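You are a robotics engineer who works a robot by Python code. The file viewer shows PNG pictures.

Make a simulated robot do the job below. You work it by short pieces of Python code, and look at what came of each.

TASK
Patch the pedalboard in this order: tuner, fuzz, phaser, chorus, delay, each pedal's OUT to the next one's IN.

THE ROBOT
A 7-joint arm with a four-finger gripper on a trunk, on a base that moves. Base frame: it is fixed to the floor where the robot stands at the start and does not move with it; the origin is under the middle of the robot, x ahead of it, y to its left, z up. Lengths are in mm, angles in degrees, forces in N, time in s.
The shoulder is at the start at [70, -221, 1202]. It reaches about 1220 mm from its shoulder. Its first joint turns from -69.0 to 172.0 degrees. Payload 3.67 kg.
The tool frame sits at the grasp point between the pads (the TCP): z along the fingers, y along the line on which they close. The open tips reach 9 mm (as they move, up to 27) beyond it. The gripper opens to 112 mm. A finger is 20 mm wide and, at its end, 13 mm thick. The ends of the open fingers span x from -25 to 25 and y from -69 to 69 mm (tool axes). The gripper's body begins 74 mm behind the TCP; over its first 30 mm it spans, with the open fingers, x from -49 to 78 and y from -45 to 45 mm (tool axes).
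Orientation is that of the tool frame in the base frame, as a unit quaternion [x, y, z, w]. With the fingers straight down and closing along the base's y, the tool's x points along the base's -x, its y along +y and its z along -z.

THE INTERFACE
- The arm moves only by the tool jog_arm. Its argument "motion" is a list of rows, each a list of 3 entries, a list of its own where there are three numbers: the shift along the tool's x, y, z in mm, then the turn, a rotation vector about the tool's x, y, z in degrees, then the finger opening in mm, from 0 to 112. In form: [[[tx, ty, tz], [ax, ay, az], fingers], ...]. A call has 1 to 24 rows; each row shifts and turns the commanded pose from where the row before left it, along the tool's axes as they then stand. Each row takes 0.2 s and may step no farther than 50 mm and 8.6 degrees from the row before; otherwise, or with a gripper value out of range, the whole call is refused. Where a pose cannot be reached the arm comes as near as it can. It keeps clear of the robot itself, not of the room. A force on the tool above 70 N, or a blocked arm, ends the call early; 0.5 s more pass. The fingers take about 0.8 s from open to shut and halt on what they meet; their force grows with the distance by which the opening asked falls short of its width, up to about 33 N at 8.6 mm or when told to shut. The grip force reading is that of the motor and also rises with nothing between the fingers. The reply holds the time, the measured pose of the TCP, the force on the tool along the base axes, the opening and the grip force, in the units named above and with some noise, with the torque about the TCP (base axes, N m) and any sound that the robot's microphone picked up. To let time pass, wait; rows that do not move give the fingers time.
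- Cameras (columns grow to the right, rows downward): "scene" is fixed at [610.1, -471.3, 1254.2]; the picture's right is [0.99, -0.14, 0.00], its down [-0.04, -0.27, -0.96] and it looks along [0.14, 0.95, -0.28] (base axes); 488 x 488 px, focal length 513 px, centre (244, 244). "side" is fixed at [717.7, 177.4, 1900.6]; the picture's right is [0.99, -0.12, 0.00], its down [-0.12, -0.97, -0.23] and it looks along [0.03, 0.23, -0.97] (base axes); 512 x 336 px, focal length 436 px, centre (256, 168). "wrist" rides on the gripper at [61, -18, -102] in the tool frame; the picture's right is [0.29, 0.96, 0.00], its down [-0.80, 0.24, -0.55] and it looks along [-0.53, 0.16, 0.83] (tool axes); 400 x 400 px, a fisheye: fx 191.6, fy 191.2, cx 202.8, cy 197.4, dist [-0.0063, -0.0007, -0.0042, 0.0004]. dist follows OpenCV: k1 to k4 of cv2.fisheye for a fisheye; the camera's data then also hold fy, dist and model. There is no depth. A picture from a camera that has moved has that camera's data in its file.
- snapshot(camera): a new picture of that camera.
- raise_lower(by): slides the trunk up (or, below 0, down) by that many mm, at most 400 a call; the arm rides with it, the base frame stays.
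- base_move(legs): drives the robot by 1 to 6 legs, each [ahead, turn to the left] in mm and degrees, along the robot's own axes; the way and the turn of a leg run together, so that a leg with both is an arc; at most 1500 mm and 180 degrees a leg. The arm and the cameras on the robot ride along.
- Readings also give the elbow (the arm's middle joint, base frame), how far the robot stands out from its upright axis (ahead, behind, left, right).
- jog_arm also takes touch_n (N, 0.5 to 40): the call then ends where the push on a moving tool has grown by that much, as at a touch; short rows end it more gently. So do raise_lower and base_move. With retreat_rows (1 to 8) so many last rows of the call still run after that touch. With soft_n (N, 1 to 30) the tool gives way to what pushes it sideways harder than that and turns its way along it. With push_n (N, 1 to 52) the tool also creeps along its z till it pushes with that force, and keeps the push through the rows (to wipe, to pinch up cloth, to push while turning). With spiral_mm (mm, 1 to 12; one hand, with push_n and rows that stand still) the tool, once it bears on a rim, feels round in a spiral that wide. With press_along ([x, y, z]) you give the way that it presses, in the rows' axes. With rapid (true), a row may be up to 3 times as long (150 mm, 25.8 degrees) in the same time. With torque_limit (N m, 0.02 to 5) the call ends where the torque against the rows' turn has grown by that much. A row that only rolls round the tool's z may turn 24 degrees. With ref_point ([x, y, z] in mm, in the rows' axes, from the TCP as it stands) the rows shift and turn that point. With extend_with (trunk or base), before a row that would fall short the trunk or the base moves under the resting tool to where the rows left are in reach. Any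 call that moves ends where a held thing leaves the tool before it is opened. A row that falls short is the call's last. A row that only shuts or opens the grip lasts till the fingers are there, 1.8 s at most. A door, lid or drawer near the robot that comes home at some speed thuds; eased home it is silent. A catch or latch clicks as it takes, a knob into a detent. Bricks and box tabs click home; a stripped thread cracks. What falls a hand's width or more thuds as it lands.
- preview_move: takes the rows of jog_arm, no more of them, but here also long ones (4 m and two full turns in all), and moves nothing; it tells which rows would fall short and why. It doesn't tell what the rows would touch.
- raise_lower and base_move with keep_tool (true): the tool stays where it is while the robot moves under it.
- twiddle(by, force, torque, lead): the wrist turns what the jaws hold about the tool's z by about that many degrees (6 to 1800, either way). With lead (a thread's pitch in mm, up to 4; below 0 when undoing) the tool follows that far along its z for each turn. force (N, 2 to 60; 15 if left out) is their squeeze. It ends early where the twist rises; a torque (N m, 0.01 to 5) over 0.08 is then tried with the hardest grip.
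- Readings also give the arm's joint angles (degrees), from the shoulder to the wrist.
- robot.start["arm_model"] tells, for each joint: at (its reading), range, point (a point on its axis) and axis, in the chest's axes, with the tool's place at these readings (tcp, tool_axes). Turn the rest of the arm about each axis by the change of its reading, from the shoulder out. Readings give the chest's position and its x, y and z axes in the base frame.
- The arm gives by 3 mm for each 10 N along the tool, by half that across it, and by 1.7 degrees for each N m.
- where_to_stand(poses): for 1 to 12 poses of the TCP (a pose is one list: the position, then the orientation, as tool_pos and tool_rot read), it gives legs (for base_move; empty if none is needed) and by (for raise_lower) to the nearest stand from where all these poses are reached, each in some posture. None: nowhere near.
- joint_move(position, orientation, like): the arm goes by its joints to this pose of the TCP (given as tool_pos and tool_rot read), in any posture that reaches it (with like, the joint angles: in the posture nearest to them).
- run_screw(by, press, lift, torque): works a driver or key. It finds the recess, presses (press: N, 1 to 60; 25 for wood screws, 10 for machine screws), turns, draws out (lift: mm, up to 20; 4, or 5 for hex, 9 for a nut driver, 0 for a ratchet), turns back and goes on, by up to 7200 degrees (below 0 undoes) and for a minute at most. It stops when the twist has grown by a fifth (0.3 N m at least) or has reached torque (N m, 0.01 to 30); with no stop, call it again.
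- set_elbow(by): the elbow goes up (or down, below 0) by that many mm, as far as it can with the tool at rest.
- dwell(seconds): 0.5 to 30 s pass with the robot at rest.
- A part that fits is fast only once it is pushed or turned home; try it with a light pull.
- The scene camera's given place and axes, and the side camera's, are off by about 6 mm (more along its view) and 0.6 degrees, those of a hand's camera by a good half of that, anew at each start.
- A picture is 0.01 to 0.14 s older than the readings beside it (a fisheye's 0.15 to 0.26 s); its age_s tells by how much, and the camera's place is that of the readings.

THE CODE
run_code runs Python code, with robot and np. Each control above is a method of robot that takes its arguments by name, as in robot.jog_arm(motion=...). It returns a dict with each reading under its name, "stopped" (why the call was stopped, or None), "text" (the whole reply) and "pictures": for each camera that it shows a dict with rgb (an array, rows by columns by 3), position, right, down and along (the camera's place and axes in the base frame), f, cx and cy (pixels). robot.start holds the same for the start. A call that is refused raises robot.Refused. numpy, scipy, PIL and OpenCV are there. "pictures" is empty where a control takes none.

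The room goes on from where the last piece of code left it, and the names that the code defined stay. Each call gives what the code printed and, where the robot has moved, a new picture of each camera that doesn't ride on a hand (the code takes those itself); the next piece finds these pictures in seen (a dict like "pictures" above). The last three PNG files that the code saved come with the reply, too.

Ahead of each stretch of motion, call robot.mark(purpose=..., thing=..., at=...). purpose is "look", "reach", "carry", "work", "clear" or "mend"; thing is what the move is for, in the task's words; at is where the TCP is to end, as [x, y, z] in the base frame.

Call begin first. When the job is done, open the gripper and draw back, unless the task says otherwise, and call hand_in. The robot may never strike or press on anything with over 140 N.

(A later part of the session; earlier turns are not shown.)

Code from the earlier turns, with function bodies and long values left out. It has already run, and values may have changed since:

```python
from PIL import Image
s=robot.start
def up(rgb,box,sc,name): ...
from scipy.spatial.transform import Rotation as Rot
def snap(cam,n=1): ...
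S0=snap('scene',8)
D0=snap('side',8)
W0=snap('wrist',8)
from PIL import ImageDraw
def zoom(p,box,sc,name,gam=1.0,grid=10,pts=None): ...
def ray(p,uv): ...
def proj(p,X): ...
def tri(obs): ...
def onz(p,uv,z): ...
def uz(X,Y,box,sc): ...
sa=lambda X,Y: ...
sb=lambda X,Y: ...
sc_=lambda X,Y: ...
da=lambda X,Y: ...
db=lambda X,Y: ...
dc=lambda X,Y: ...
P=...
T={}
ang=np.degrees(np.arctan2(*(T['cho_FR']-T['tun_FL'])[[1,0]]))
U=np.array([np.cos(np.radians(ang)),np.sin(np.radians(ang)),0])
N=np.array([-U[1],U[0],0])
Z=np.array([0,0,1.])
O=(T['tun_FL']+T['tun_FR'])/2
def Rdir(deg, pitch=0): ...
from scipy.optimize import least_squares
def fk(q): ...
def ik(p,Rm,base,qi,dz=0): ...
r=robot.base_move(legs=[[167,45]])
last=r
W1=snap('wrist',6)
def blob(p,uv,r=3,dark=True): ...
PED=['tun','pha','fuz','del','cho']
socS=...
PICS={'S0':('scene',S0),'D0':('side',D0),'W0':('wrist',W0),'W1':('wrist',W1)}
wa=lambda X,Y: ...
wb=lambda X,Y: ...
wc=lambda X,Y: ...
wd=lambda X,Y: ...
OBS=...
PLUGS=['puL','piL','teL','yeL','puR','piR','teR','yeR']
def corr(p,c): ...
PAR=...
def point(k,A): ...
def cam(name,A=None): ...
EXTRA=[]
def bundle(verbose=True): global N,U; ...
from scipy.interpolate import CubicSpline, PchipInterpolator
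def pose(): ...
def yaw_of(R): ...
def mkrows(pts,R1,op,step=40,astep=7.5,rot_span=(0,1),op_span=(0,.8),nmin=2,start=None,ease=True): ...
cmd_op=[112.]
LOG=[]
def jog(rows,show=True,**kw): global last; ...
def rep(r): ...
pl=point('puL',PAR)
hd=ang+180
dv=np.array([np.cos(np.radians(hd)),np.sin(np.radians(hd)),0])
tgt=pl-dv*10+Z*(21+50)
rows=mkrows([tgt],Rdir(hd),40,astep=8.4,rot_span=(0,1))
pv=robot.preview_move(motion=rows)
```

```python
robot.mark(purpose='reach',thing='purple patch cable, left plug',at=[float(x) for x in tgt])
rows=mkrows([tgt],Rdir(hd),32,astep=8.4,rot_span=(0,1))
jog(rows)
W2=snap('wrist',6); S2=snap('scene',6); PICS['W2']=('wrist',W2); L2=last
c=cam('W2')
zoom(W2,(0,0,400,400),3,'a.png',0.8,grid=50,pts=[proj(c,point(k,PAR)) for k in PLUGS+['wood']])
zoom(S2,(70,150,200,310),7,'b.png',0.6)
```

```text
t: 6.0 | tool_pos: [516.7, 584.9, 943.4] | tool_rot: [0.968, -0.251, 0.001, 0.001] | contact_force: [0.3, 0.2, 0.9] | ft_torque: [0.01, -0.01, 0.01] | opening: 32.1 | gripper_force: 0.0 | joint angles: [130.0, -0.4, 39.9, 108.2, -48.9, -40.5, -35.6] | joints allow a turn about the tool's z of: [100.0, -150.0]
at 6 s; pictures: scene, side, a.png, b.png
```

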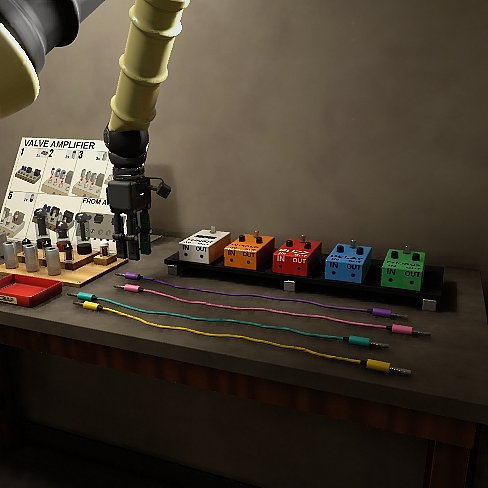

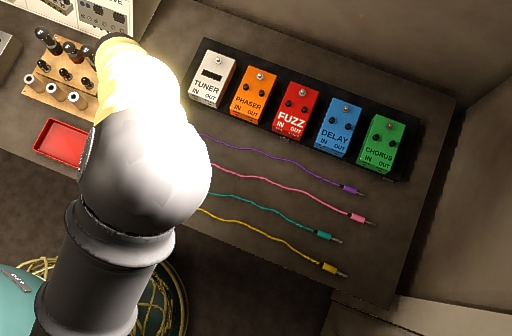

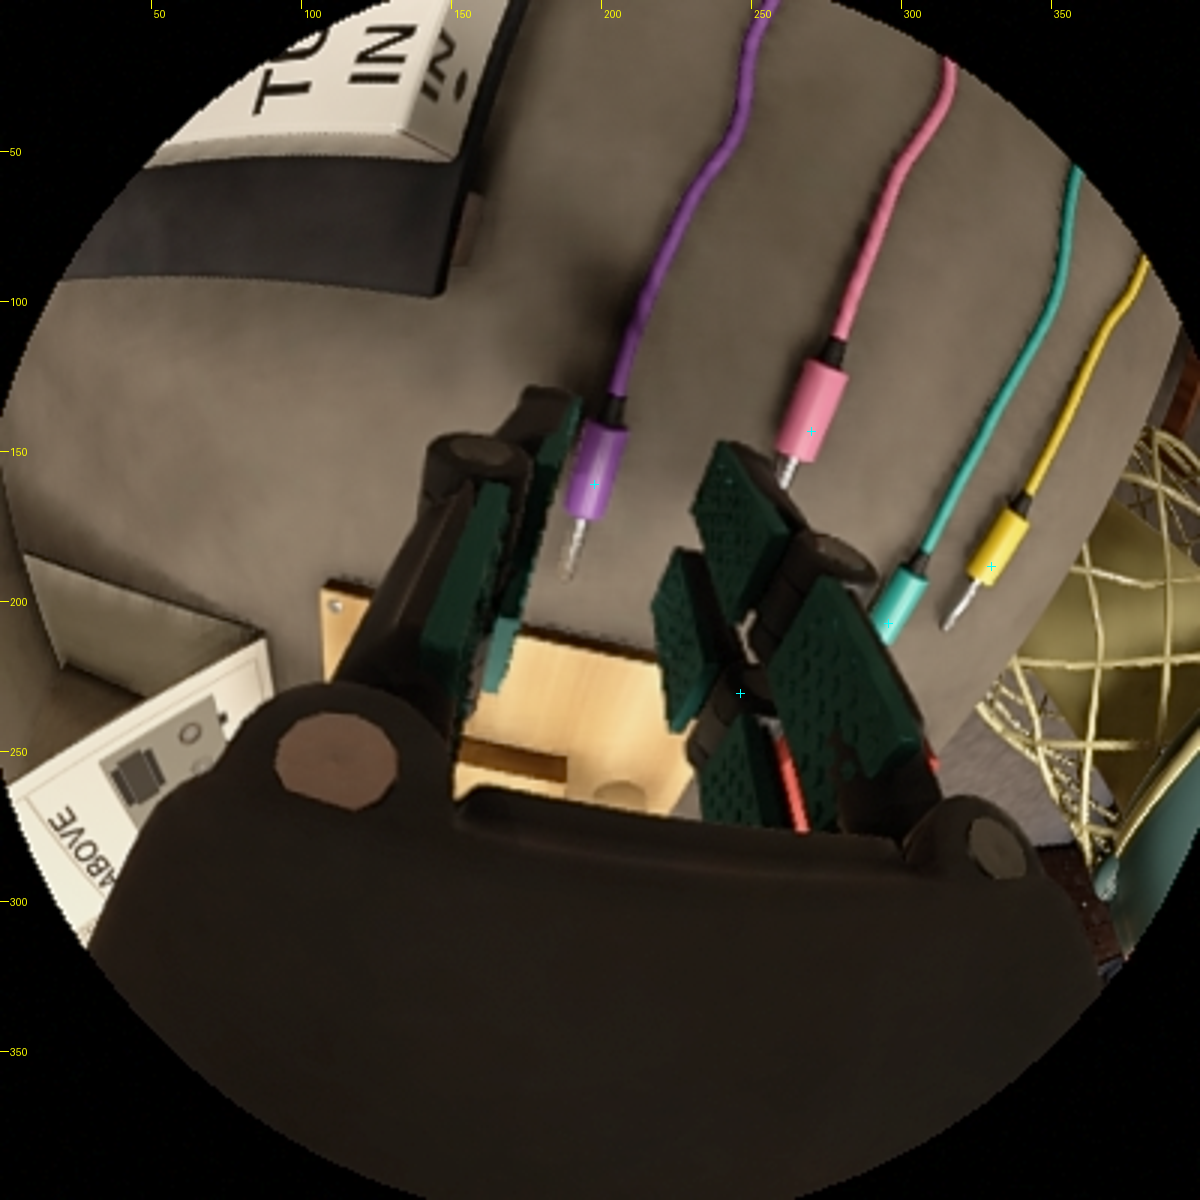

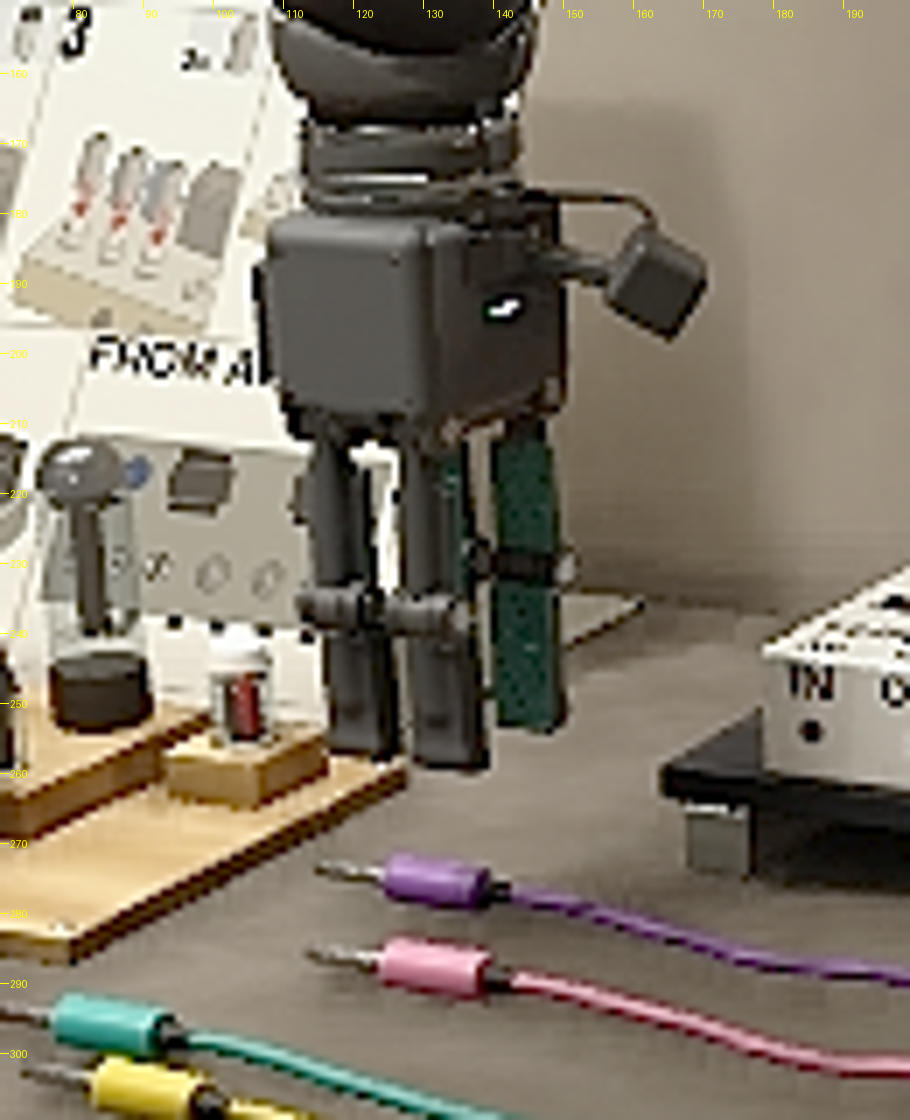

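```python
from scipy.spatial import ConvexHull
from scipy.ndimage import map_coordinates
from scipy.optimize import minimize
BL,BR=34.,7.5
def dirv(h,pit=0): return np.array([np.cos(np.radians(h))*np.cos(np.radians(pit)),np.sin(np.radians(h))*np.cos(np.radians(pit)),np.sin(np.radians(pit))])
def cylpts(c,d,L,r,n=28):
    a=np.cross(d,Z); a/=np.linalg.norm(a); b=np.cross(d,a); t=np.linspace(0,2*np.pi,n,endpoint=False); ring=r*(np.outer(np.cos(t),a)+np.outer(np.sin(t),b))
    return np.r_[c+d*L/2+ring,c-d*L/2+ring]
def sil(p,c,d,L,r,n=80):
    q=proj(p,cylpts(c,d,L,r)); h=q[ConvexHull(q).vertices]; h=np.r_[h,h[:1]]
    sl=np.linalg.norm(np.diff(h,axis=0),axis=1); cs=np.r_[0,np.cumsum(sl)]; t=(np.arange(n)+.5)/n*cs[-1]; i=np.searchsorted(cs,t)-1
    e=(h[i+1]-h[i])/sl[i,None]; return h[i]+e*(t-cs[i])[:,None],np.stack([e[:,1],-e[:,0]],1)
def samp(img,q): return np.stack([map_coordinates(img[...,k],[q[:,1],q[:,0]],order=1,mode='nearest') for k in range(3)],1)
def edge_score(p,img,c,d,L,r,w=0.8):
    q,n=sil(p,c,d,L,r); df=np.linalg.norm(samp(img,q+w*n)-samp(img,q-w*n),axis=1); return np.mean(np.sqrt(df+2))
def fitplug(p,c,h,free=False,span=4):
    img=p['rgb'].astype(float); best=None
    g=np.arange(-span,span+.1,1.); cand=[(edge_score(p,img,c+[a,b,0],dirv(h),BL,BR,1.2),a,b) for a in g for b in g]; _,a,b=max(cand)
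    f=lambda x:-edge_score(p,img,c+[x[0],x[1],0],dirv(h+x[2]),BL+(x[3] if free else 0),BR+(x[4] if free else 0))
    x0=np.array([a,b,0,0,0.])[:5 if free else 3]
    r=minimize(f,x0,method='Nelder-Mead',options=dict(initial_simplex=np.r_[[x0],x0+np.diag([.7,.7,3,1,.4][:len(x0)])],xatol=.02,fatol=1e-4))
    return c+[r.x[0],r.x[1],0],h+r.x[2],r.x[3:],-r.fun
def plugpts(p,c,d,n=40): return list(sil(p,c,d,BL,BR,n)[0])+[proj(p,c+d*(BL/2+30))]
def zoom2(p,box,sc,name,pts,gam=.8):
    zoom(p,box,sc,name,gam); im=Image.open(name); d=ImageDraw.Draw(im)
    for q in pts:
        X=(q[0]-box[0]+.5)*sc;Y=(q[1]-box[1]+.5)*sc; d.ellipse([X-1.5,Y-1.5,X+1.5,Y+1.5],fill=(255,255,255))
    im.save(name)
pts=[]
FIT={}
for nm,ks in [('W2',['puL','piL','yeL']),('W1',['puL','piL','teL','yeL'])]:
  c=cam(nm)
  for k in ks:
    cc,h,ex,sc=fitplug(c,point(k,PAR),ang+180,free=True,span=6 if nm=='W2' else 2); print(nm,k,cc,round(h,1),ex,round(sc,2)); FIT[nm,k]=proj(c,cc)
    if nm=='W2': pts+=plugpts(c,cc,dirv(h))
zoom2(W2,(150,105,350,255),7,'a.png',pts,.6)
zoom(W2,(110,5,180,110),10,'b.png',.7)
zoom(W1,(60,110,340,290),5,'c.png',.7)
```

```text
W2 puL [511.7 595.  871.7] 148.8 [-0.1 -0.7] 6.92
W2 piL [519.9 517.1 871.7] 152.8 [-3.4 -0.9] 9.7
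W2 yeL [451.5 436.4 871.7] 149.1 [ 0.2 -1.6] 10.07
W1 puL [506.8 592.5 871.7] 147.4 [-0.2 -4.3] 9.23
W1 piL [513.7 518.  871.7] 152.0 [-2.4 -1.4] 10.53
W1 teL [425.1 485.8 871.7] 152.9 [-2.9 -3.2] 10.01
W1 yeL [444.4 438.1 871.7] 148.7 [-2.4 -1.1] 12.18
at 6 s; pictures: a.png, b.png, c.png
```

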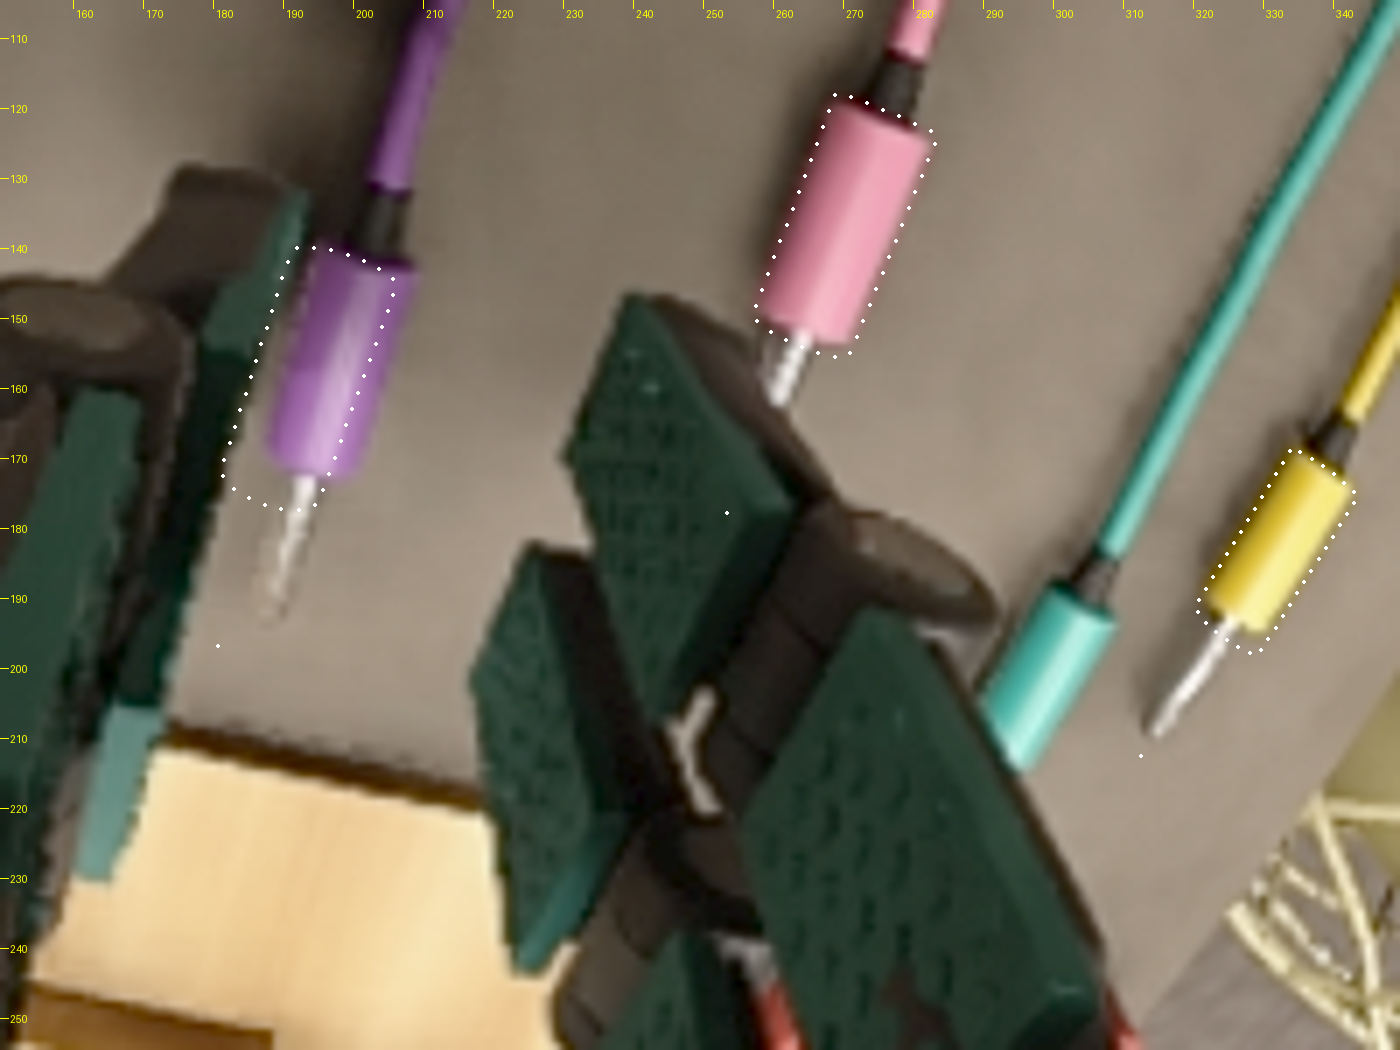

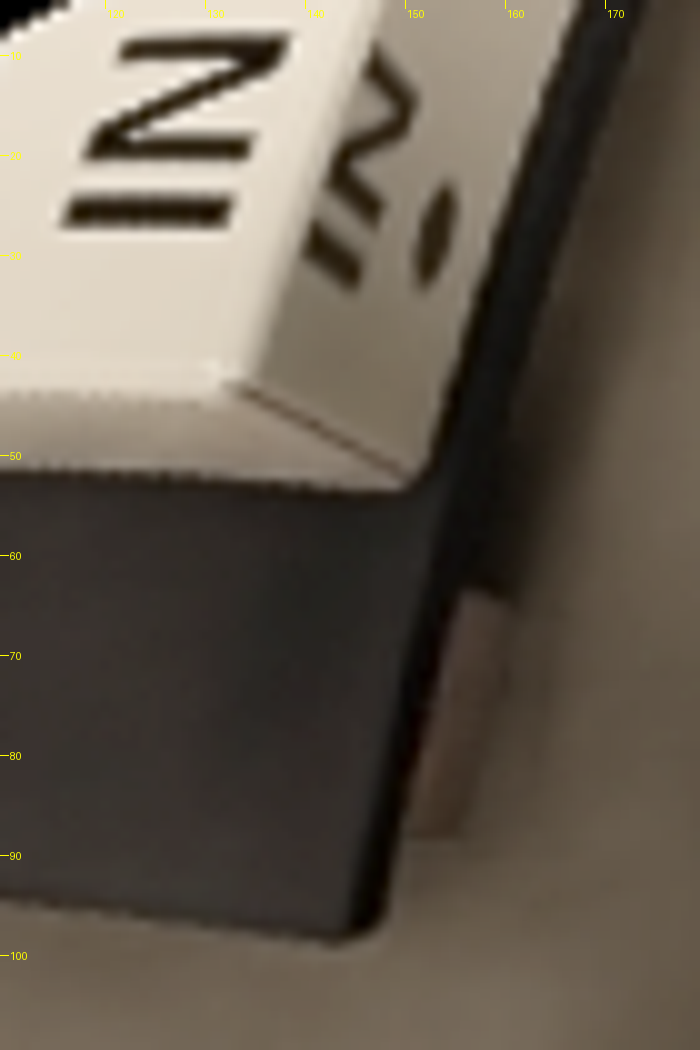

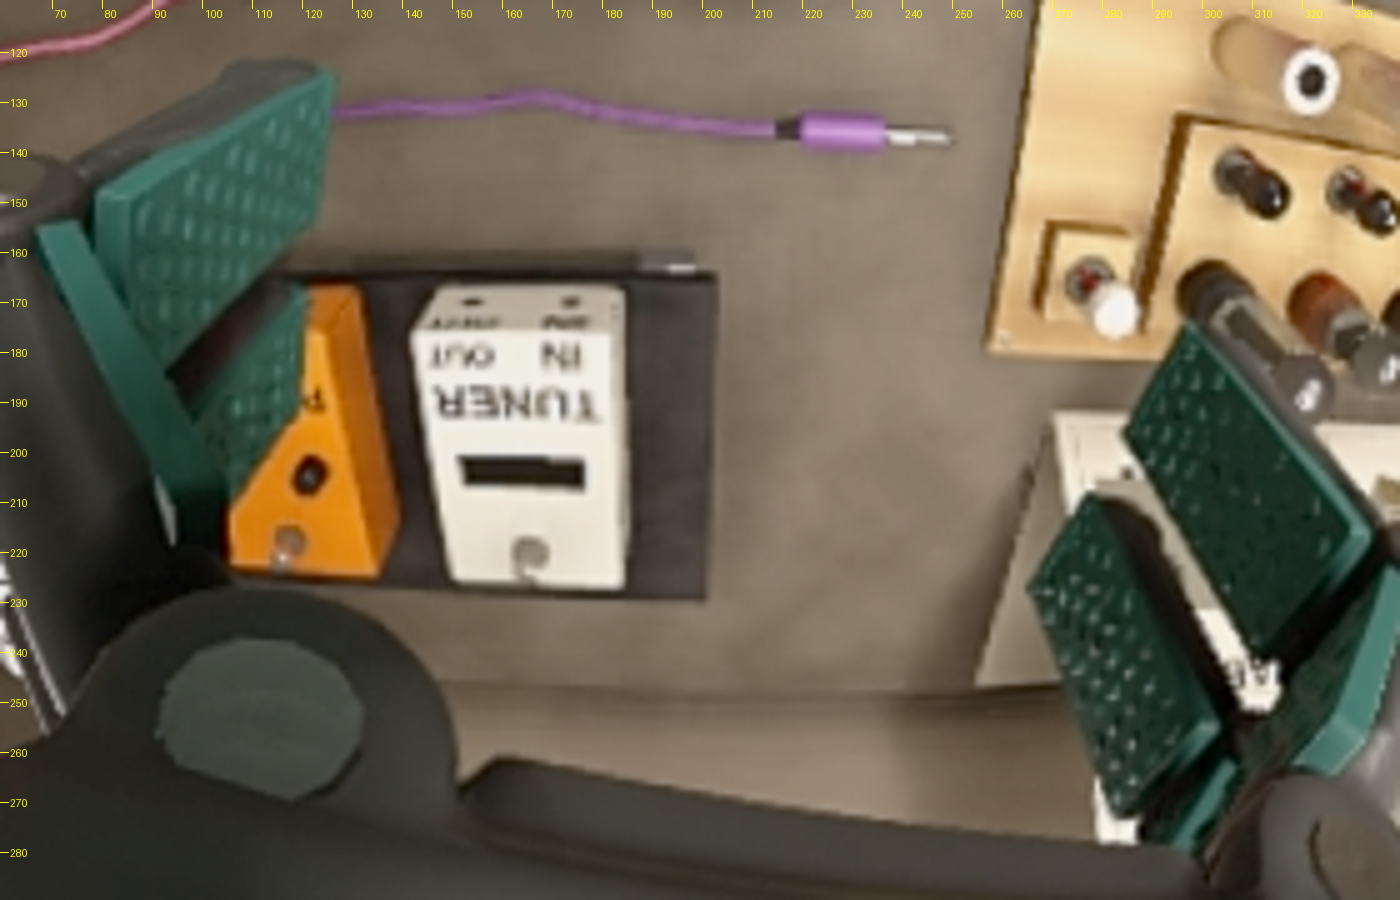

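```python
for p,l in [(W0,s),(W1,r),(W2,L2)]:
    Rt=Rot.from_quat(l['tool_rot']).inv()
    with np.printoptions(precision=4): print(Rt.apply(p['position']-l['tool_pos']),Rt.apply(p['right']),Rt.apply(p['down']),Rt.apply(p['along']))
print(L2['tool_pos'],L2['tool_rot'])
print(W2['position'], robot.snapshot(camera='wrist')['pictures']['wrist']['position'])
```

```text
[  61.7  -18.9 -102.9] [ 0.2877  0.9578 -0.0004] [-0.7977  0.2395 -0.5534] [-0.5299  0.1595  0.8329]
[  61.5819  -19.4412 -103.1   ] [ 0.2855  0.9584 -0.0013] [-0.7974  0.2369 -0.555 ] [-0.5316  0.1594  0.8319]
[  63.2143  -18.7247 -103.2732] [ 0.2859  0.9582 -0.0002] [-0.7973  0.2378 -0.5547] [-0.5316  0.1589  0.8319]
[516.7, 584.9, 943.4] [0.968, -0.251, 0.001, 0.001]
[ 580.9  570.8 1046.8] [ 580.9  570.8 1046.8]
at 6 s; pictures: none, as the robot has not moved
```

```python
MB=np.array([[0.2865,0.9581,0.0],[-0.7975,0.2385,-0.5543],[-0.5311,0.1588,0.8323]]).T; uu,_,vv=np.linalg.svd(MB); MB=uu@vv; MP=np.array([62.0,-19.0,-103.0])
def toolof(p):
    B=np.stack([p['right'],p['down'],p['along']],1); R=Rot.from_matrix(B@MB.T); return p['position']-R.apply(MP),R
WT=dict(W0); WT['position']=MP; WT['right'],WT['down'],WT['along']=MB.T
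def toolcam(A=None): return corr(WT,(A or PAR)['wrist'])
we=lambda X,Y:uz(X,Y,(150,105),7); wf=lambda X,Y:uz(X,Y,(110,5),10); wg=lambda X,Y:uz(X,Y,(60,110),5)
PAR['pad']=np.array([25,5,56,9,16,26.]); PAR['wood2']=onz(cam('W1'),wb(578,1163),872.5)
PADOBS=[((1,0,-1,0),wg(336,73)),((1,1,-1,0),wg(318,222)),((-1,1,-1,0),wg(309,290)),((1,0,1,0),wg(1190,327)),((1,1,1,0),wg(1122,433)),((-1,1,1,0),wg(1087,498)),((-1,0,1,0),wg(1028,588)),
 ((1,0,-1,1),we(308,190)),((1,0,1,1),we(630,295)),((1,1,1,1),we(561,458)),((-1,1,1,1),we(528,542)),((-1,0,1,1),we(469,680))]
def padpt(A,k):
    hx,ix,hy,z,hy2,z2=A['pad']; return np.array([k[0]*(ix if k[1] else hx),k[2]*(hy2 if k[3] else hy),z2 if k[3] else z])
EXTRA[:]=[lambda A,C:np.concatenate([(proj(toolcam(A),padpt(A,k))-uv)/.6 for k,uv in PADOBS]),lambda A,C:(A['pad']-[25,5,56,9,16,26])/[.7,1.5,1,1,.7,1.5]]
OBS+=[('W2','puL',we(342,366),.5),('W2','piL',we(843,226),.5),('W2','yeL',we(1277,541),.5),('W2','tun_I',wf(437,238),.4),('W2','tun_FL',wf(228,380),1.2),('W2','wood2',(322/3-.5,591/3-.5),.8),('W1','wood2',wb(578,1163),.6),('D0','wood2',(425/3-.5,205/3-.5),.7),('S0','wood2',(319/2.5-.5,648/2.5-.5),.8)]
bundle()
print([ (proj(toolcam(),padpt(PAR,k))-uv).round(1) for k,uv in PADOBS])
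```

```text
scene [ 3.64  3.39 -8.97 -0.67 -0.45 -0.03] +- [3.06 2.44 2.43 0.13 0.16 0.08]
side [ 2.52  2.54 -1.43 -0.09  0.37 -0.11] +- [3.74 4.09 2.62 0.22 0.19 0.15]
wrist [-0.97  2.05  5.56  0.02 -0.39 -0.17] +- [0.37 0.59 1.43 0.15 0.14 0.11]
yaw [-29.08] +- [0.25]
dim [ 73.71 120.32 933.81 909.3   19.19] +- [0.44 0.66 1.72 1.7  0.13]
zp [866.06] +- [1.63]
wood [406.48 554.2  866.9 ] +- [1.13 1.35 2.25]
tun [645.21 585.06] +- [0.74 0.83]
tuny [-0.07] +- [0.23]
pha [740.09 532.34] +- [0.91 1.02]
phay [0.01] +- [0.24]
fuz [835.   479.99] +- [1.12 1.25]
fuzy [-0.04] +- [0.25]
del [929.92 427.27] +- [1.38 1.35]
dely [0.07] +- [0.24]
cho [1024.74  374.51] +- [1.69 1.52]
choy [0.02] +- [0.24]
puL [510.57 593.11] +- [0.72 0.78]
piL [516.31 519.37] +- [0.68 0.7 ]
teL [428.82 487.96] +- [0.73 0.77]
yeL [447.26 438.58] +- [0.71 0.73]
puR [974.59 334.77] +- [1.66 1.43]
piR [981.77 264.35] +- [1.75 1.39]
teR [895.64 234.24] +- [1.56 1.21]
yeR [896.75 156.83] +- [1.67 1.21]
eW0 [ 0.07  0.07  0.15 -0.04 -0.01 -0.02] +- [0.49 0.48 0.49 0.09 0.09 0.09]
eW1 [ 0.38  0.05 -0.07  0.04  0.17 -0.09] +- [0.51 0.46 0.46 0.09 0.11 0.1 ]
pad [24.78  5.34 56.75  8.48 16.44 26.69] +- [0.32 0.22 0.59 0.87 0.26 0.96]
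wood2 [492.45 709.66 869.38] +- [1.31 2.16 3.01]
eW2 [ 0.17 -0.14 -0.13  0.01 -0.12  0.44] +- [0.48 0.48 0.47 0.1  0.12 0.24]
res W1 tun_O [0.2 1. ]
res W2 yeL [-0.7  1.4]
rms 0.7172905812532923
[array([-0.1,  0.3]), array([-0.3, -0.3]), array([0.1, 0.7]), array([-0.8, -0.8]), array([0. , 0.8]), array([ 0.2, -0.8]), array([0.3, 0. ]), array([-0.1,  0.5]), array([-0.2, -0.7]), array([ 0.1, -0.1]), array([-0.1,  0. ]), array([0.1, 0.5])]
at 6 s; pictures: none, as the robot has not moved
```

```python
import inspect
def bundle(verbose=True):
    global U,N
    for nm,(kind,p) in PICS.items():
        if kind=='wrist' and 'e'+nm not in PAR: PAR['e'+nm]=np.zeros(6)
    keys=list(PAR); sz=np.cumsum([0]+[len(PAR[k]) for k in keys])
    un=lambda x:{k:x[sz[i]:sz[i+1]] for i,k in enumerate(keys)}
    def f(x):
        A=un(x); C={nm:cam(nm,A) for nm in PICS}; r=[]
        for nm,k,uv,sg in OBS: r.append((proj(C[nm],point(k,A))-uv)/sg)
        r+= [A['scene']/[5,5,8,.5,.5,.5],A['side']/[5,5,8,.5,.5,.5],A['wrist']/[3,3,4,.4,.4,.4]]
        for k in keys:
            if k[0]=='e' and k[1:] in PICS: r.append(A[k]/[.7,.7,.7,.2,.2,.2])
        for k in PED: r.append(A[k+'y']/0.3)
        for g in EXTRA: r.append(np.atleast_1d(g(A,C)))
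        return np.concatenate(r)
    res=least_squares(f,np.concatenate([PAR[k] for k in keys]),loss='soft_l1',f_scale=2)
    PAR.update({k:v.copy() for k,v in un(res.x).items()}); sd=un(np.sqrt(np.diag(np.linalg.pinv(res.jac.T@res.jac))))
    a=np.radians(PAR['yaw'][0]); U=np.array([np.cos(a),np.sin(a),0]); N=np.array([-U[1],U[0],0])
    if verbose:
        with np.printoptions(precision=2):
            for k in keys:
                if k[3:]!='y': print(k,PAR[k],'+-',sd[k])
        for i,(nm,k,uv,sg) in enumerate(OBS):
            e=res.fun[2*i:2*i+2]
            if np.abs(e).max()>2.5: print('res',nm,k,e*sg)
    print('rms',np.sqrt(np.mean(res.fun**2)))
bundle()
c=corr(W2,PAR['wrist']); tp,tR=toolof(W2); zp=PAR['zp'][0]
print(tp,yaw_of(tR))
for nm,q in dict(BL=we(317,245),BR=we(418,268),FL=we(267,465),FR=we(357,480),tip=we(270,615),base=we(306,478),rel=we(388,192),ctr=we(342,366)).items():
    X=onz(c,q,zp); print(nm,X,tR.inv().apply(X-tp))
cS=cam('S0'); zoom2(S2,(100,215,160,290),14,'a.png',[proj(cS,tp+tR.apply([x,y,26.7])) for x in(-25,-5,5,25) for y in (-16,16,29)])
```

```text
scene [ 3.18  3.63 -8.28 -0.67 -0.46 -0.05] +- [3.26 2.5  2.66 0.13 0.17 0.08]
side [ 2.34  2.65 -0.35 -0.1   0.35 -0.14] +- [3.73 4.09 2.86 0.22 0.19 0.17]
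wrist [-1.08  2.17  6.01  0.08 -0.35 -0.19] +- [0.47 0.65 1.54 0.19 0.18 0.13]
yaw [-29.02] +- [0.26]
dim [ 73.62 120.24 933.71 909.22  19.14] +- [0.45 0.69 1.89 1.88 0.13]
zp [865.93] +- [1.84]
wood [406.12 553.81 866.8 ] +- [1.3  1.53 2.4 ]
tun [644.67 584.5 ] +- [0.94 1.07]
pha [739.45 532.07] +- [1.11 1.21]
fuz [834.29 479.79] +- [1.33 1.42]
del [929.14 427.18] +- [1.61 1.53]
cho [1023.91  374.53] +- [1.94 1.7 ]
puL [510.23 592.9 ] +- [0.93 1.07]
piL [515.81 519.16] +- [0.87 0.95]
teL [428.48 487.61] +- [0.93 1.  ]
yeL [446.8  438.41] +- [0.9  0.95]
puR [973.84 334.9 ] +- [1.89 1.61]
piR [981.05 264.55] +- [1.99 1.56]
teR [895.   234.43] +- [1.78 1.36]
yeR [896.14 157.1 ] +- [1.89 1.37]
eW0 [ 0.14  0.06  0.26 -0.07 -0.01 -0.05] +- [0.69 0.67 0.68 0.15 0.15 0.14]
eW1 [ 0.29  0.09 -0.17  0.1   0.2  -0.08] +- [0.67 0.64 0.61 0.16 0.16 0.15]
pad [24.67  5.31 56.56  8.45 16.39 26.66] +- [0.34 0.22 0.64 0.87 0.27 0.96]
wood2 [492.29 710.24 867.94] +- [1.45 2.25 2.93]
eW2 [ 0.16 -0.03 -0.08  0.03 -0.22  0.97] +- [0.66 0.64 0.63 0.19 0.2  0.28]
res W1 tun_O [0.2 0.9]
rms 0.6605927832482456
[517.6 584.1 943.7] 150.89646448781556
BL [527.9 592.3 865.9] [  4.9 -12.3  77.8]
BR [521.7 579.6 865.9] [ 5.7  1.8 77.8]
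FL [497.  607.2 865.9] [-29.4 -10.3  77.7]
FR [491.7 594.9 865.9] [-28.    3.   77.7]
tip [471.8 613.4 865.9] [-54.4  -3.4  77.7]
base [493.6 602.1 865.9] [-29.8  -4.3  77.7]
rel [533.2 581.3 865.9] [14.9 -5.3 77.8]
ctr [509.7 593.  865.9] [-11.3  -4.1  77.8]
at 6 s; pictures: a.png
```

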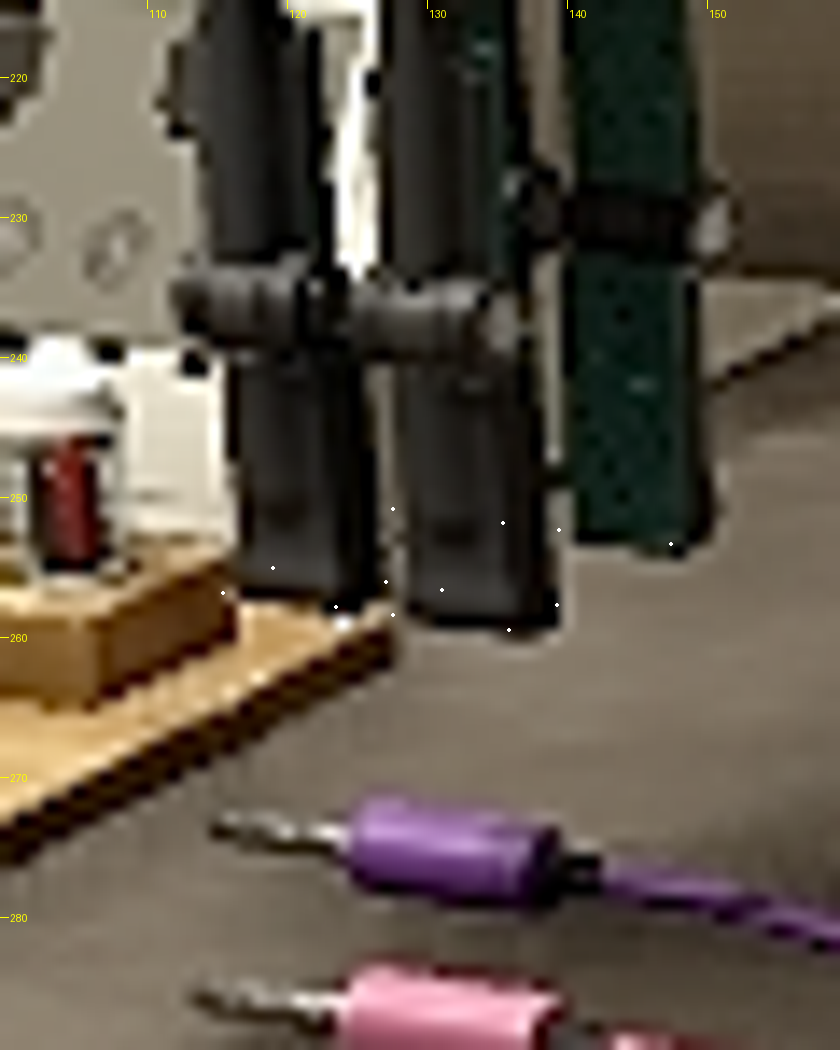

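```python
def rel(dx,dyaw=0,op=None,n=None,step=20,drot=None):
    # straight eased move given in the present tool axes
    R1=Rot.from_rotvec(drot if drot is not None else [0,0,-dyaw],degrees=True)
    return mkrows([dx],R1,cmd_op[0] if op is None else op,step=step,start=(np.zeros(3),Rot.identity()),nmin=n or 2)
robot.mark(purpose='reach',thing='purple patch cable, left plug',at=[float(x) for x in tp+tR.apply([-1,-4.3,56.5])])
rows=mkrows([[-1,-4.3,35],[-1,-4.3,56.5]],Rot.from_rotvec([0,0,-1.5],degrees=True),30,step=18,start=(np.zeros(3),Rot.identity()))
jog(rows)
W3=snap('wrist',4); S3=snap('scene',6)
tc=toolcam()
zoom2(W3,(150,105,300,280),6,'a.png',plugpts(tc,np.array([-10.7,0,21.2]),np.array([-1.,0,0])),.6)
zoom(S3,(100,225,160,300),12,'b.png',.6)
```

```text
t: 7.3 | tool_pos: [518.6, 590.1, 888.2] | tool_rot: [0.971, -0.239, -0.001, -0.002] | contact_force: [-0.8, 0.2, 0.1] | ft_torque: [-0.02, -0.04, 0.0] | opening: 29.4 | gripper_force: 0.1 | joint angles: [125.8, -2.9, 37.5, 106.8, -52.1, -36.6, -34.9] | joints allow a turn about the tool's z of: [90.0, -150.0]
at 7 s; pictures: scene, side, a.png, b.png
```

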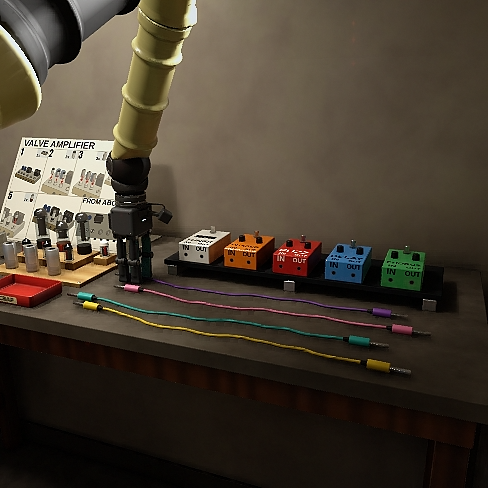

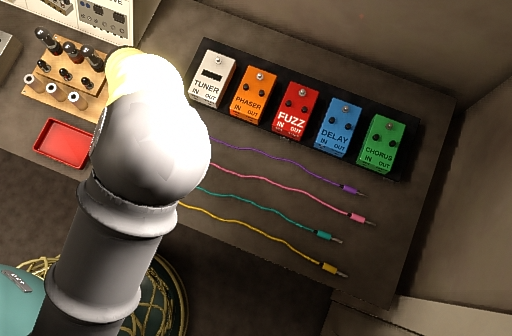

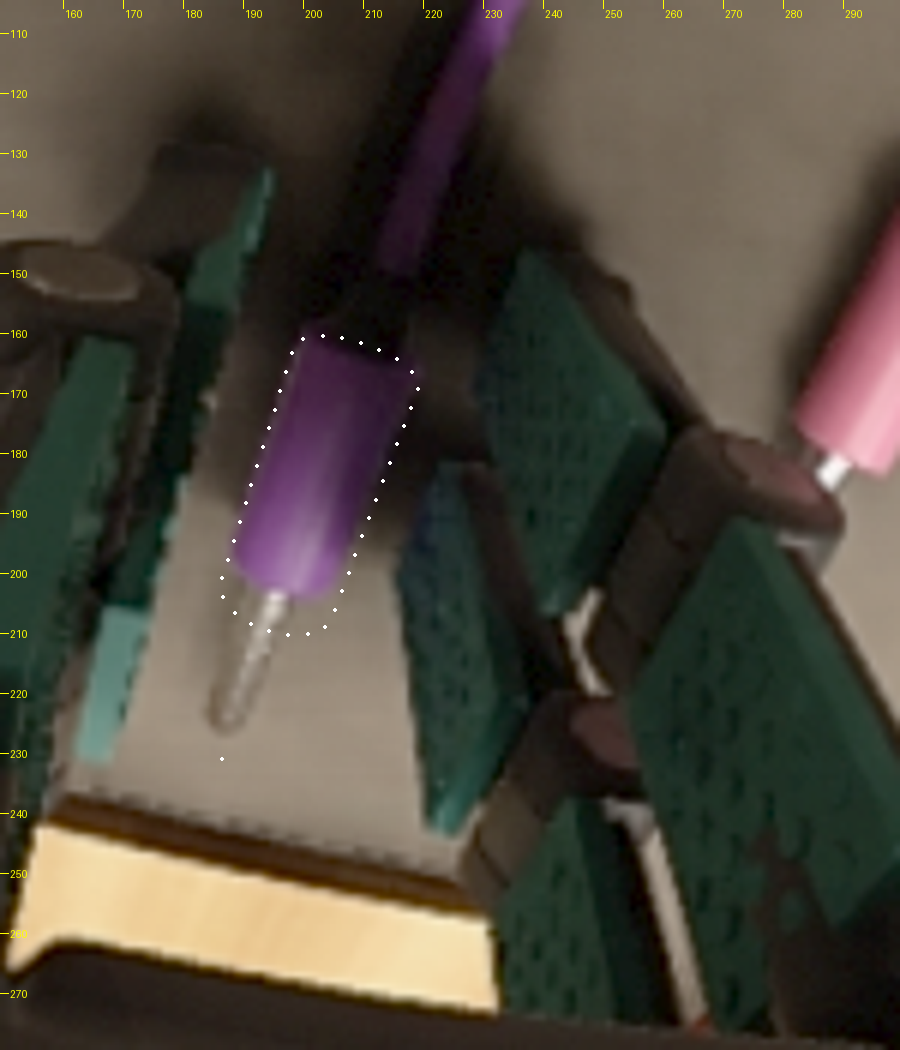

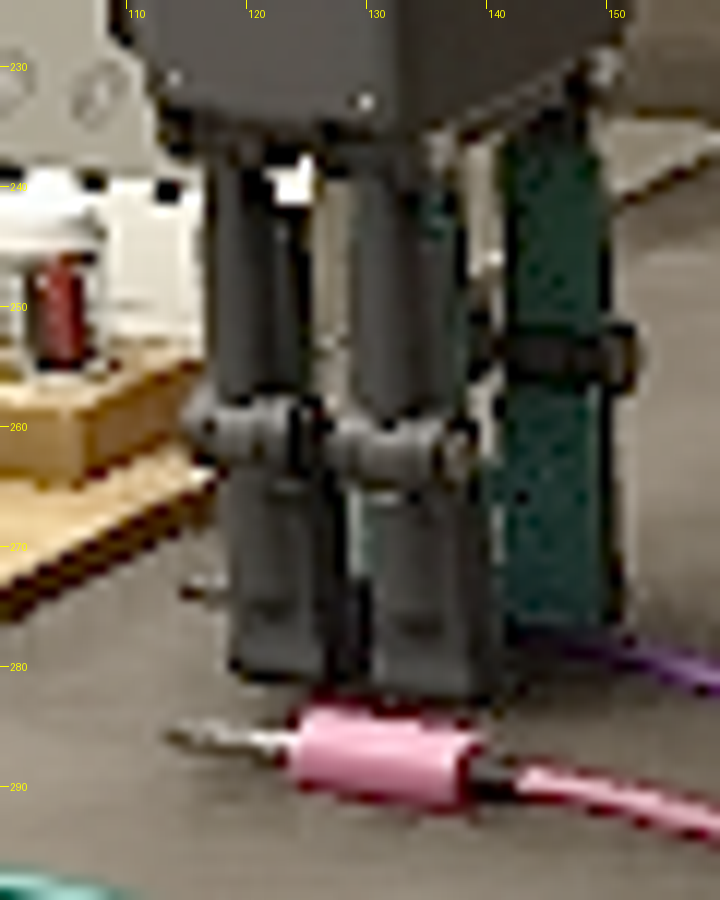

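```python
def sdist(p,c,d,L,r,q):
    P_=proj(p,cylpts(c,d,L,r,48)); eq=ConvexHull(P_).equations; return (np.asarray(q)@eq[:,:2].T+eq[:,2]).max(1)
wh=lambda X,Y:uz(X,Y,(150,105),6)
q3=[wh(*a) for a in [(312,324),(360,343),(412,363),(298,345),(268,440),(237,535),(413,385),(375,480),(340,565),(245,575),(270,590),(305,598),(325,590)]]
q2=[we(*a) for a in [(325,244),(365,253),(412,266),(312,262),(290,350),(268,445),(413,290),(387,375),(361,460),(280,470),(310,478),(345,481)]]
c2=corr(W2,PAR['wrist']); c3=corr(W3,PAR['wrist'])
for z in [862,864,866,868]:
  for c,q,tip,w in [(c2,q2,we(270,618),W2),(c3,q3,wh(226,735),W3)]:
    f=lambda x:sdist(c,np.r_[x[:2],z],dirv(x[2]),x[3],x[4],q)
    rr=least_squares(f,[510,593,152,32,7]); tp,tR=toolof(w); cc=np.r_[rr.x[:2],z]; X=onz(c,tip,z)
    print(z,rr.x,'tool',tR.inv().apply(cc-tp),'tip',round((X-cc)@dirv(rr.x[2]),1),round(np.abs(rr.fun).max(),2))
print(toolof(W3)[0],yaw_of(toolof(W3)[1]))
```

```text
862 [508.7 593.9 152.8  31.4   7.2] tool [-12.6  -4.4  81.7] tip 44.8 0.57
862 [508.6 592.8 151.5  30.7   7.1] tool [-9.8  0.3 25.7] tip 47.4 1.24
864 [509.5 593.6 152.8  31.1   7.1] tool [-11.9  -4.6  79.7] tip 44.3 0.57
864 [509.7 592.6 151.5  30.2   7. ] tool [-8.7 -0.  23.7] tip 46.6 1.24
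866 [510.2 593.4 152.8  30.8   7. ] tool [-11.1  -4.7  77.7] tip 43.8 0.57
866 [510.8 592.4 151.5  29.7   6.9] tool [-7.6 -0.3 21.7] tip 45.9 1.24
868 [511.  593.2 152.8  30.4   7. ] tool [-10.3  -4.9  75.7] tip 43.3 0.57
868 [511.9 592.1 151.5  29.2   6.8] tool [-6.6 -0.6 19.7] tip 45.1 1.24
[517.4 588.5 887.7] 152.4991269121931
at 7 s; pictures: none, as the robot has not moved
```

```python
BL,BR=31.,7.
robot.mark(purpose='reach',thing='purple patch cable, left plug',at=[521,588,884])
r=jog([[[2.8,0,1.5],[0,0,0],29.4]]+[[[0,0,1.2],[0,0,0],29.4]]*5,touch_n=2.5)
print(r['stopped'])
W4=snap('wrist',2); print(toolof(W4)[0])
```

```text
t: 8.3 | tool_pos: [521.4, 587.8, 887.7] | tool_rot: [0.971, -0.239, 0.0, -0.002] | contact_force: [-0.4, -0.1, 0.5] | ft_torque: [0.0, 0.0, 0.0] | opening: 29.4 | gripper_force: 0.0 | joint angles: [125.8, -2.7, 37.2, 106.9, -52.1, -36.4, -35.0] | joints allow a turn about the tool's z of: [90.0, -150.0] | stopped in row 3: the force on the tool changed by as much as was asked; the commanded pose now lies on the row's line, as far along as the tool got
stopped in row 3: the force on the tool changed by as much as was asked; the commanded pose now lies on the row's line, as far along as the tool got
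[519.8 588.2 887.3]
at 8 s; pictures: scene, side
```

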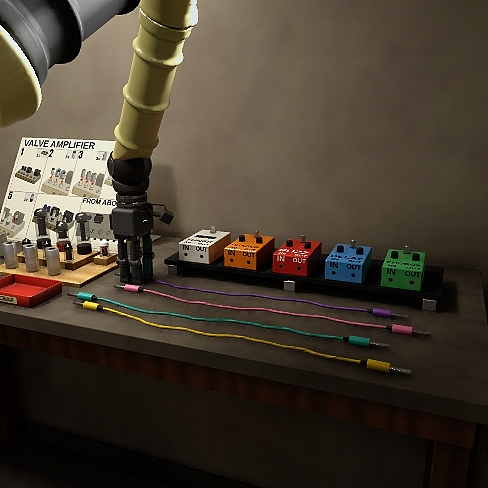

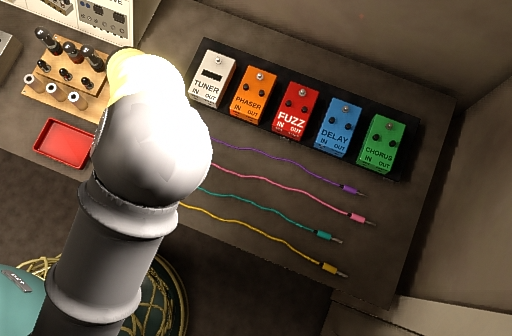

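```python
robot.mark(purpose='reach',thing='purple patch cable, left plug',at=[521,588,888.5])
r=jog([[[0,0,-1.0],[0,0,0],20],[[0,0,0],[0,0,0],0],[[0,0,0],[0,0,0],0]])
W5=snap('wrist',4); print(toolof(W5)[0])
zoom2(W5,(150,105,300,280),6,'a.png',plugpts(tc,np.array([-11.5,0,21.2]),np.array([-1.,0,0])),.6)
```

```text
t: 9.2 | tool_pos: [520.4, 588.2, 888.1] | tool_rot: [0.971, -0.239, 0.0, -0.002] | contact_force: [-0.2, 0.2, 0.7] | mean force: [0.45, 0.0, 0.15] | ft_torque: [0.01, 0.0, 0.03] | opening: 14.6 | gripper_force: 32.7 | joint angles: [125.9, -2.6, 37.3, 106.9, -52.1, -36.5, -35.1] | joints allow a turn about the tool's z of: [90.0, -150.0]
[520.3 588.6 887.6]
at 9 s; pictures: scene, side, a.png
```

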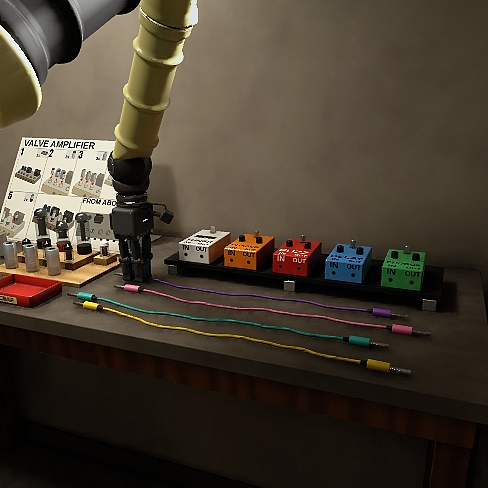

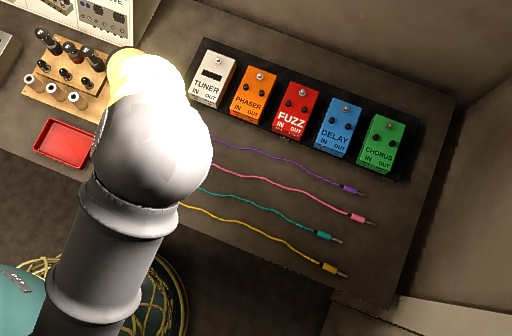

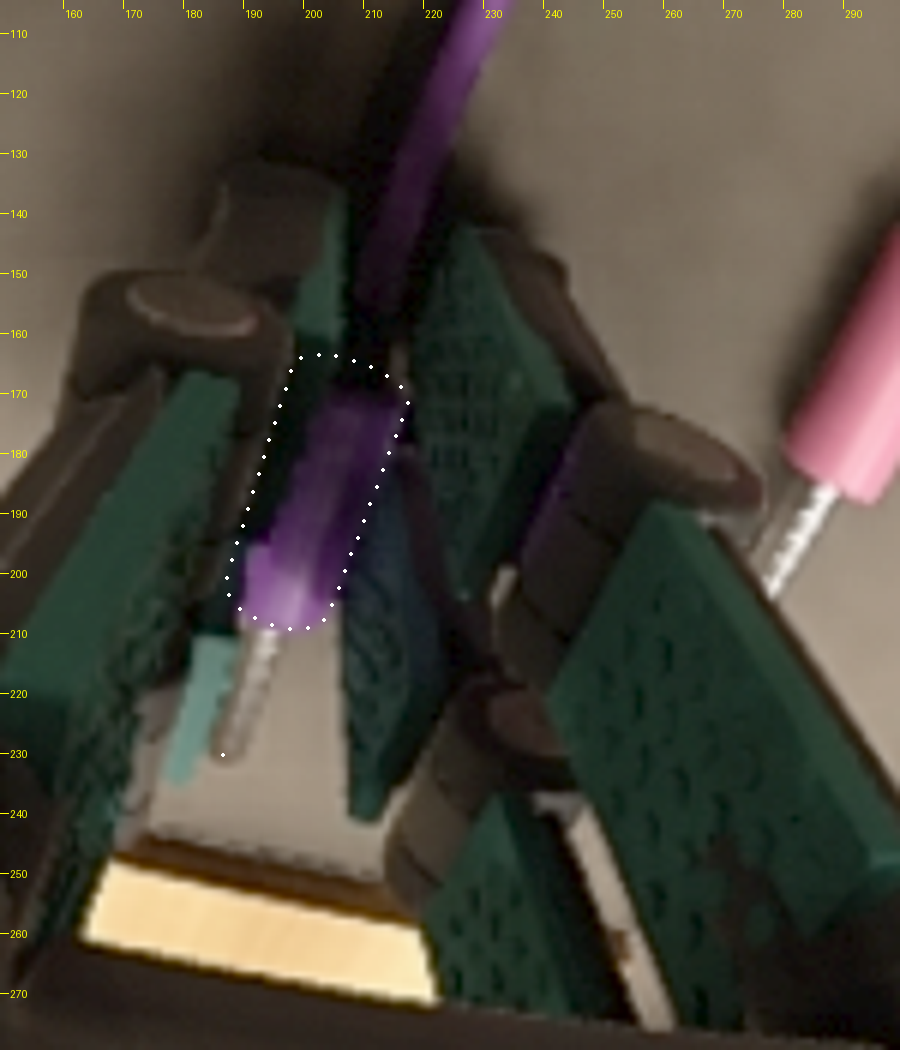

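```python
def un(X):
    o=np.r_[PAR['tun'],0]; return np.array([(X-o)@U,(X-o)@N,X[2]])
def xy(u,n,z): return np.r_[PAR['tun'],0]+U*u+N*n+Z*z
HI=PAR['yaw'][0]+90
so=point('tun_O',PAR); tgt=so-N*(57.5+14)+Z*21.7
p0,R0=pose(); print(un(p0),un(tgt))
robot.mark(purpose='carry',thing='purple patch cable, plug to the tuner OUT',at=[float(x) for x in tgt])
rows=mkrows([p0+Z*30+U*8-N*4,xy(-45,-85,942),tgt],Rdir(HI),0,step=30,astep=8.4,rot_span=(0.08,1)); print(len(rows))
jog(rows)
W6=snap('wrist',6); S6=snap('scene',8); c=corr(W6,PAR['wrist'])
zoom(W6,(0,0,400,400),3,'a.png',0.7,grid=50)
zoom2(W6,(160,190,230,270),14,'b.png',[proj(c,so)]+plugpts(tc,np.array([-11.5,0,21.2]),np.array([-1.,0,0])),.8)
zoom(S6,(150,215,230,300),12,'c.png',.6)
```

```text
[-110.5  -57.1  888.1] [ 19.1 -71.5 930.9]
12
t: 12.1 | tool_pos: [626.3, 514.6, 930.0] | tool_rot: [-0.505, 0.863, -0.004, 0.0] | contact_force: [0.3, -0.5, 0.1] | ft_torque: [-0.02, 0.0, 0.03] | opening: 14.6 | gripper_force: 33.0 | joint angles: [138.0, -5.3, 19.7, 112.5, -20.8, -27.9, 21.8] | joints allow a turn about the tool's z of: [60.0, -230.0]
at 12 s; pictures: scene, side, a.png, b.png, c.png
```

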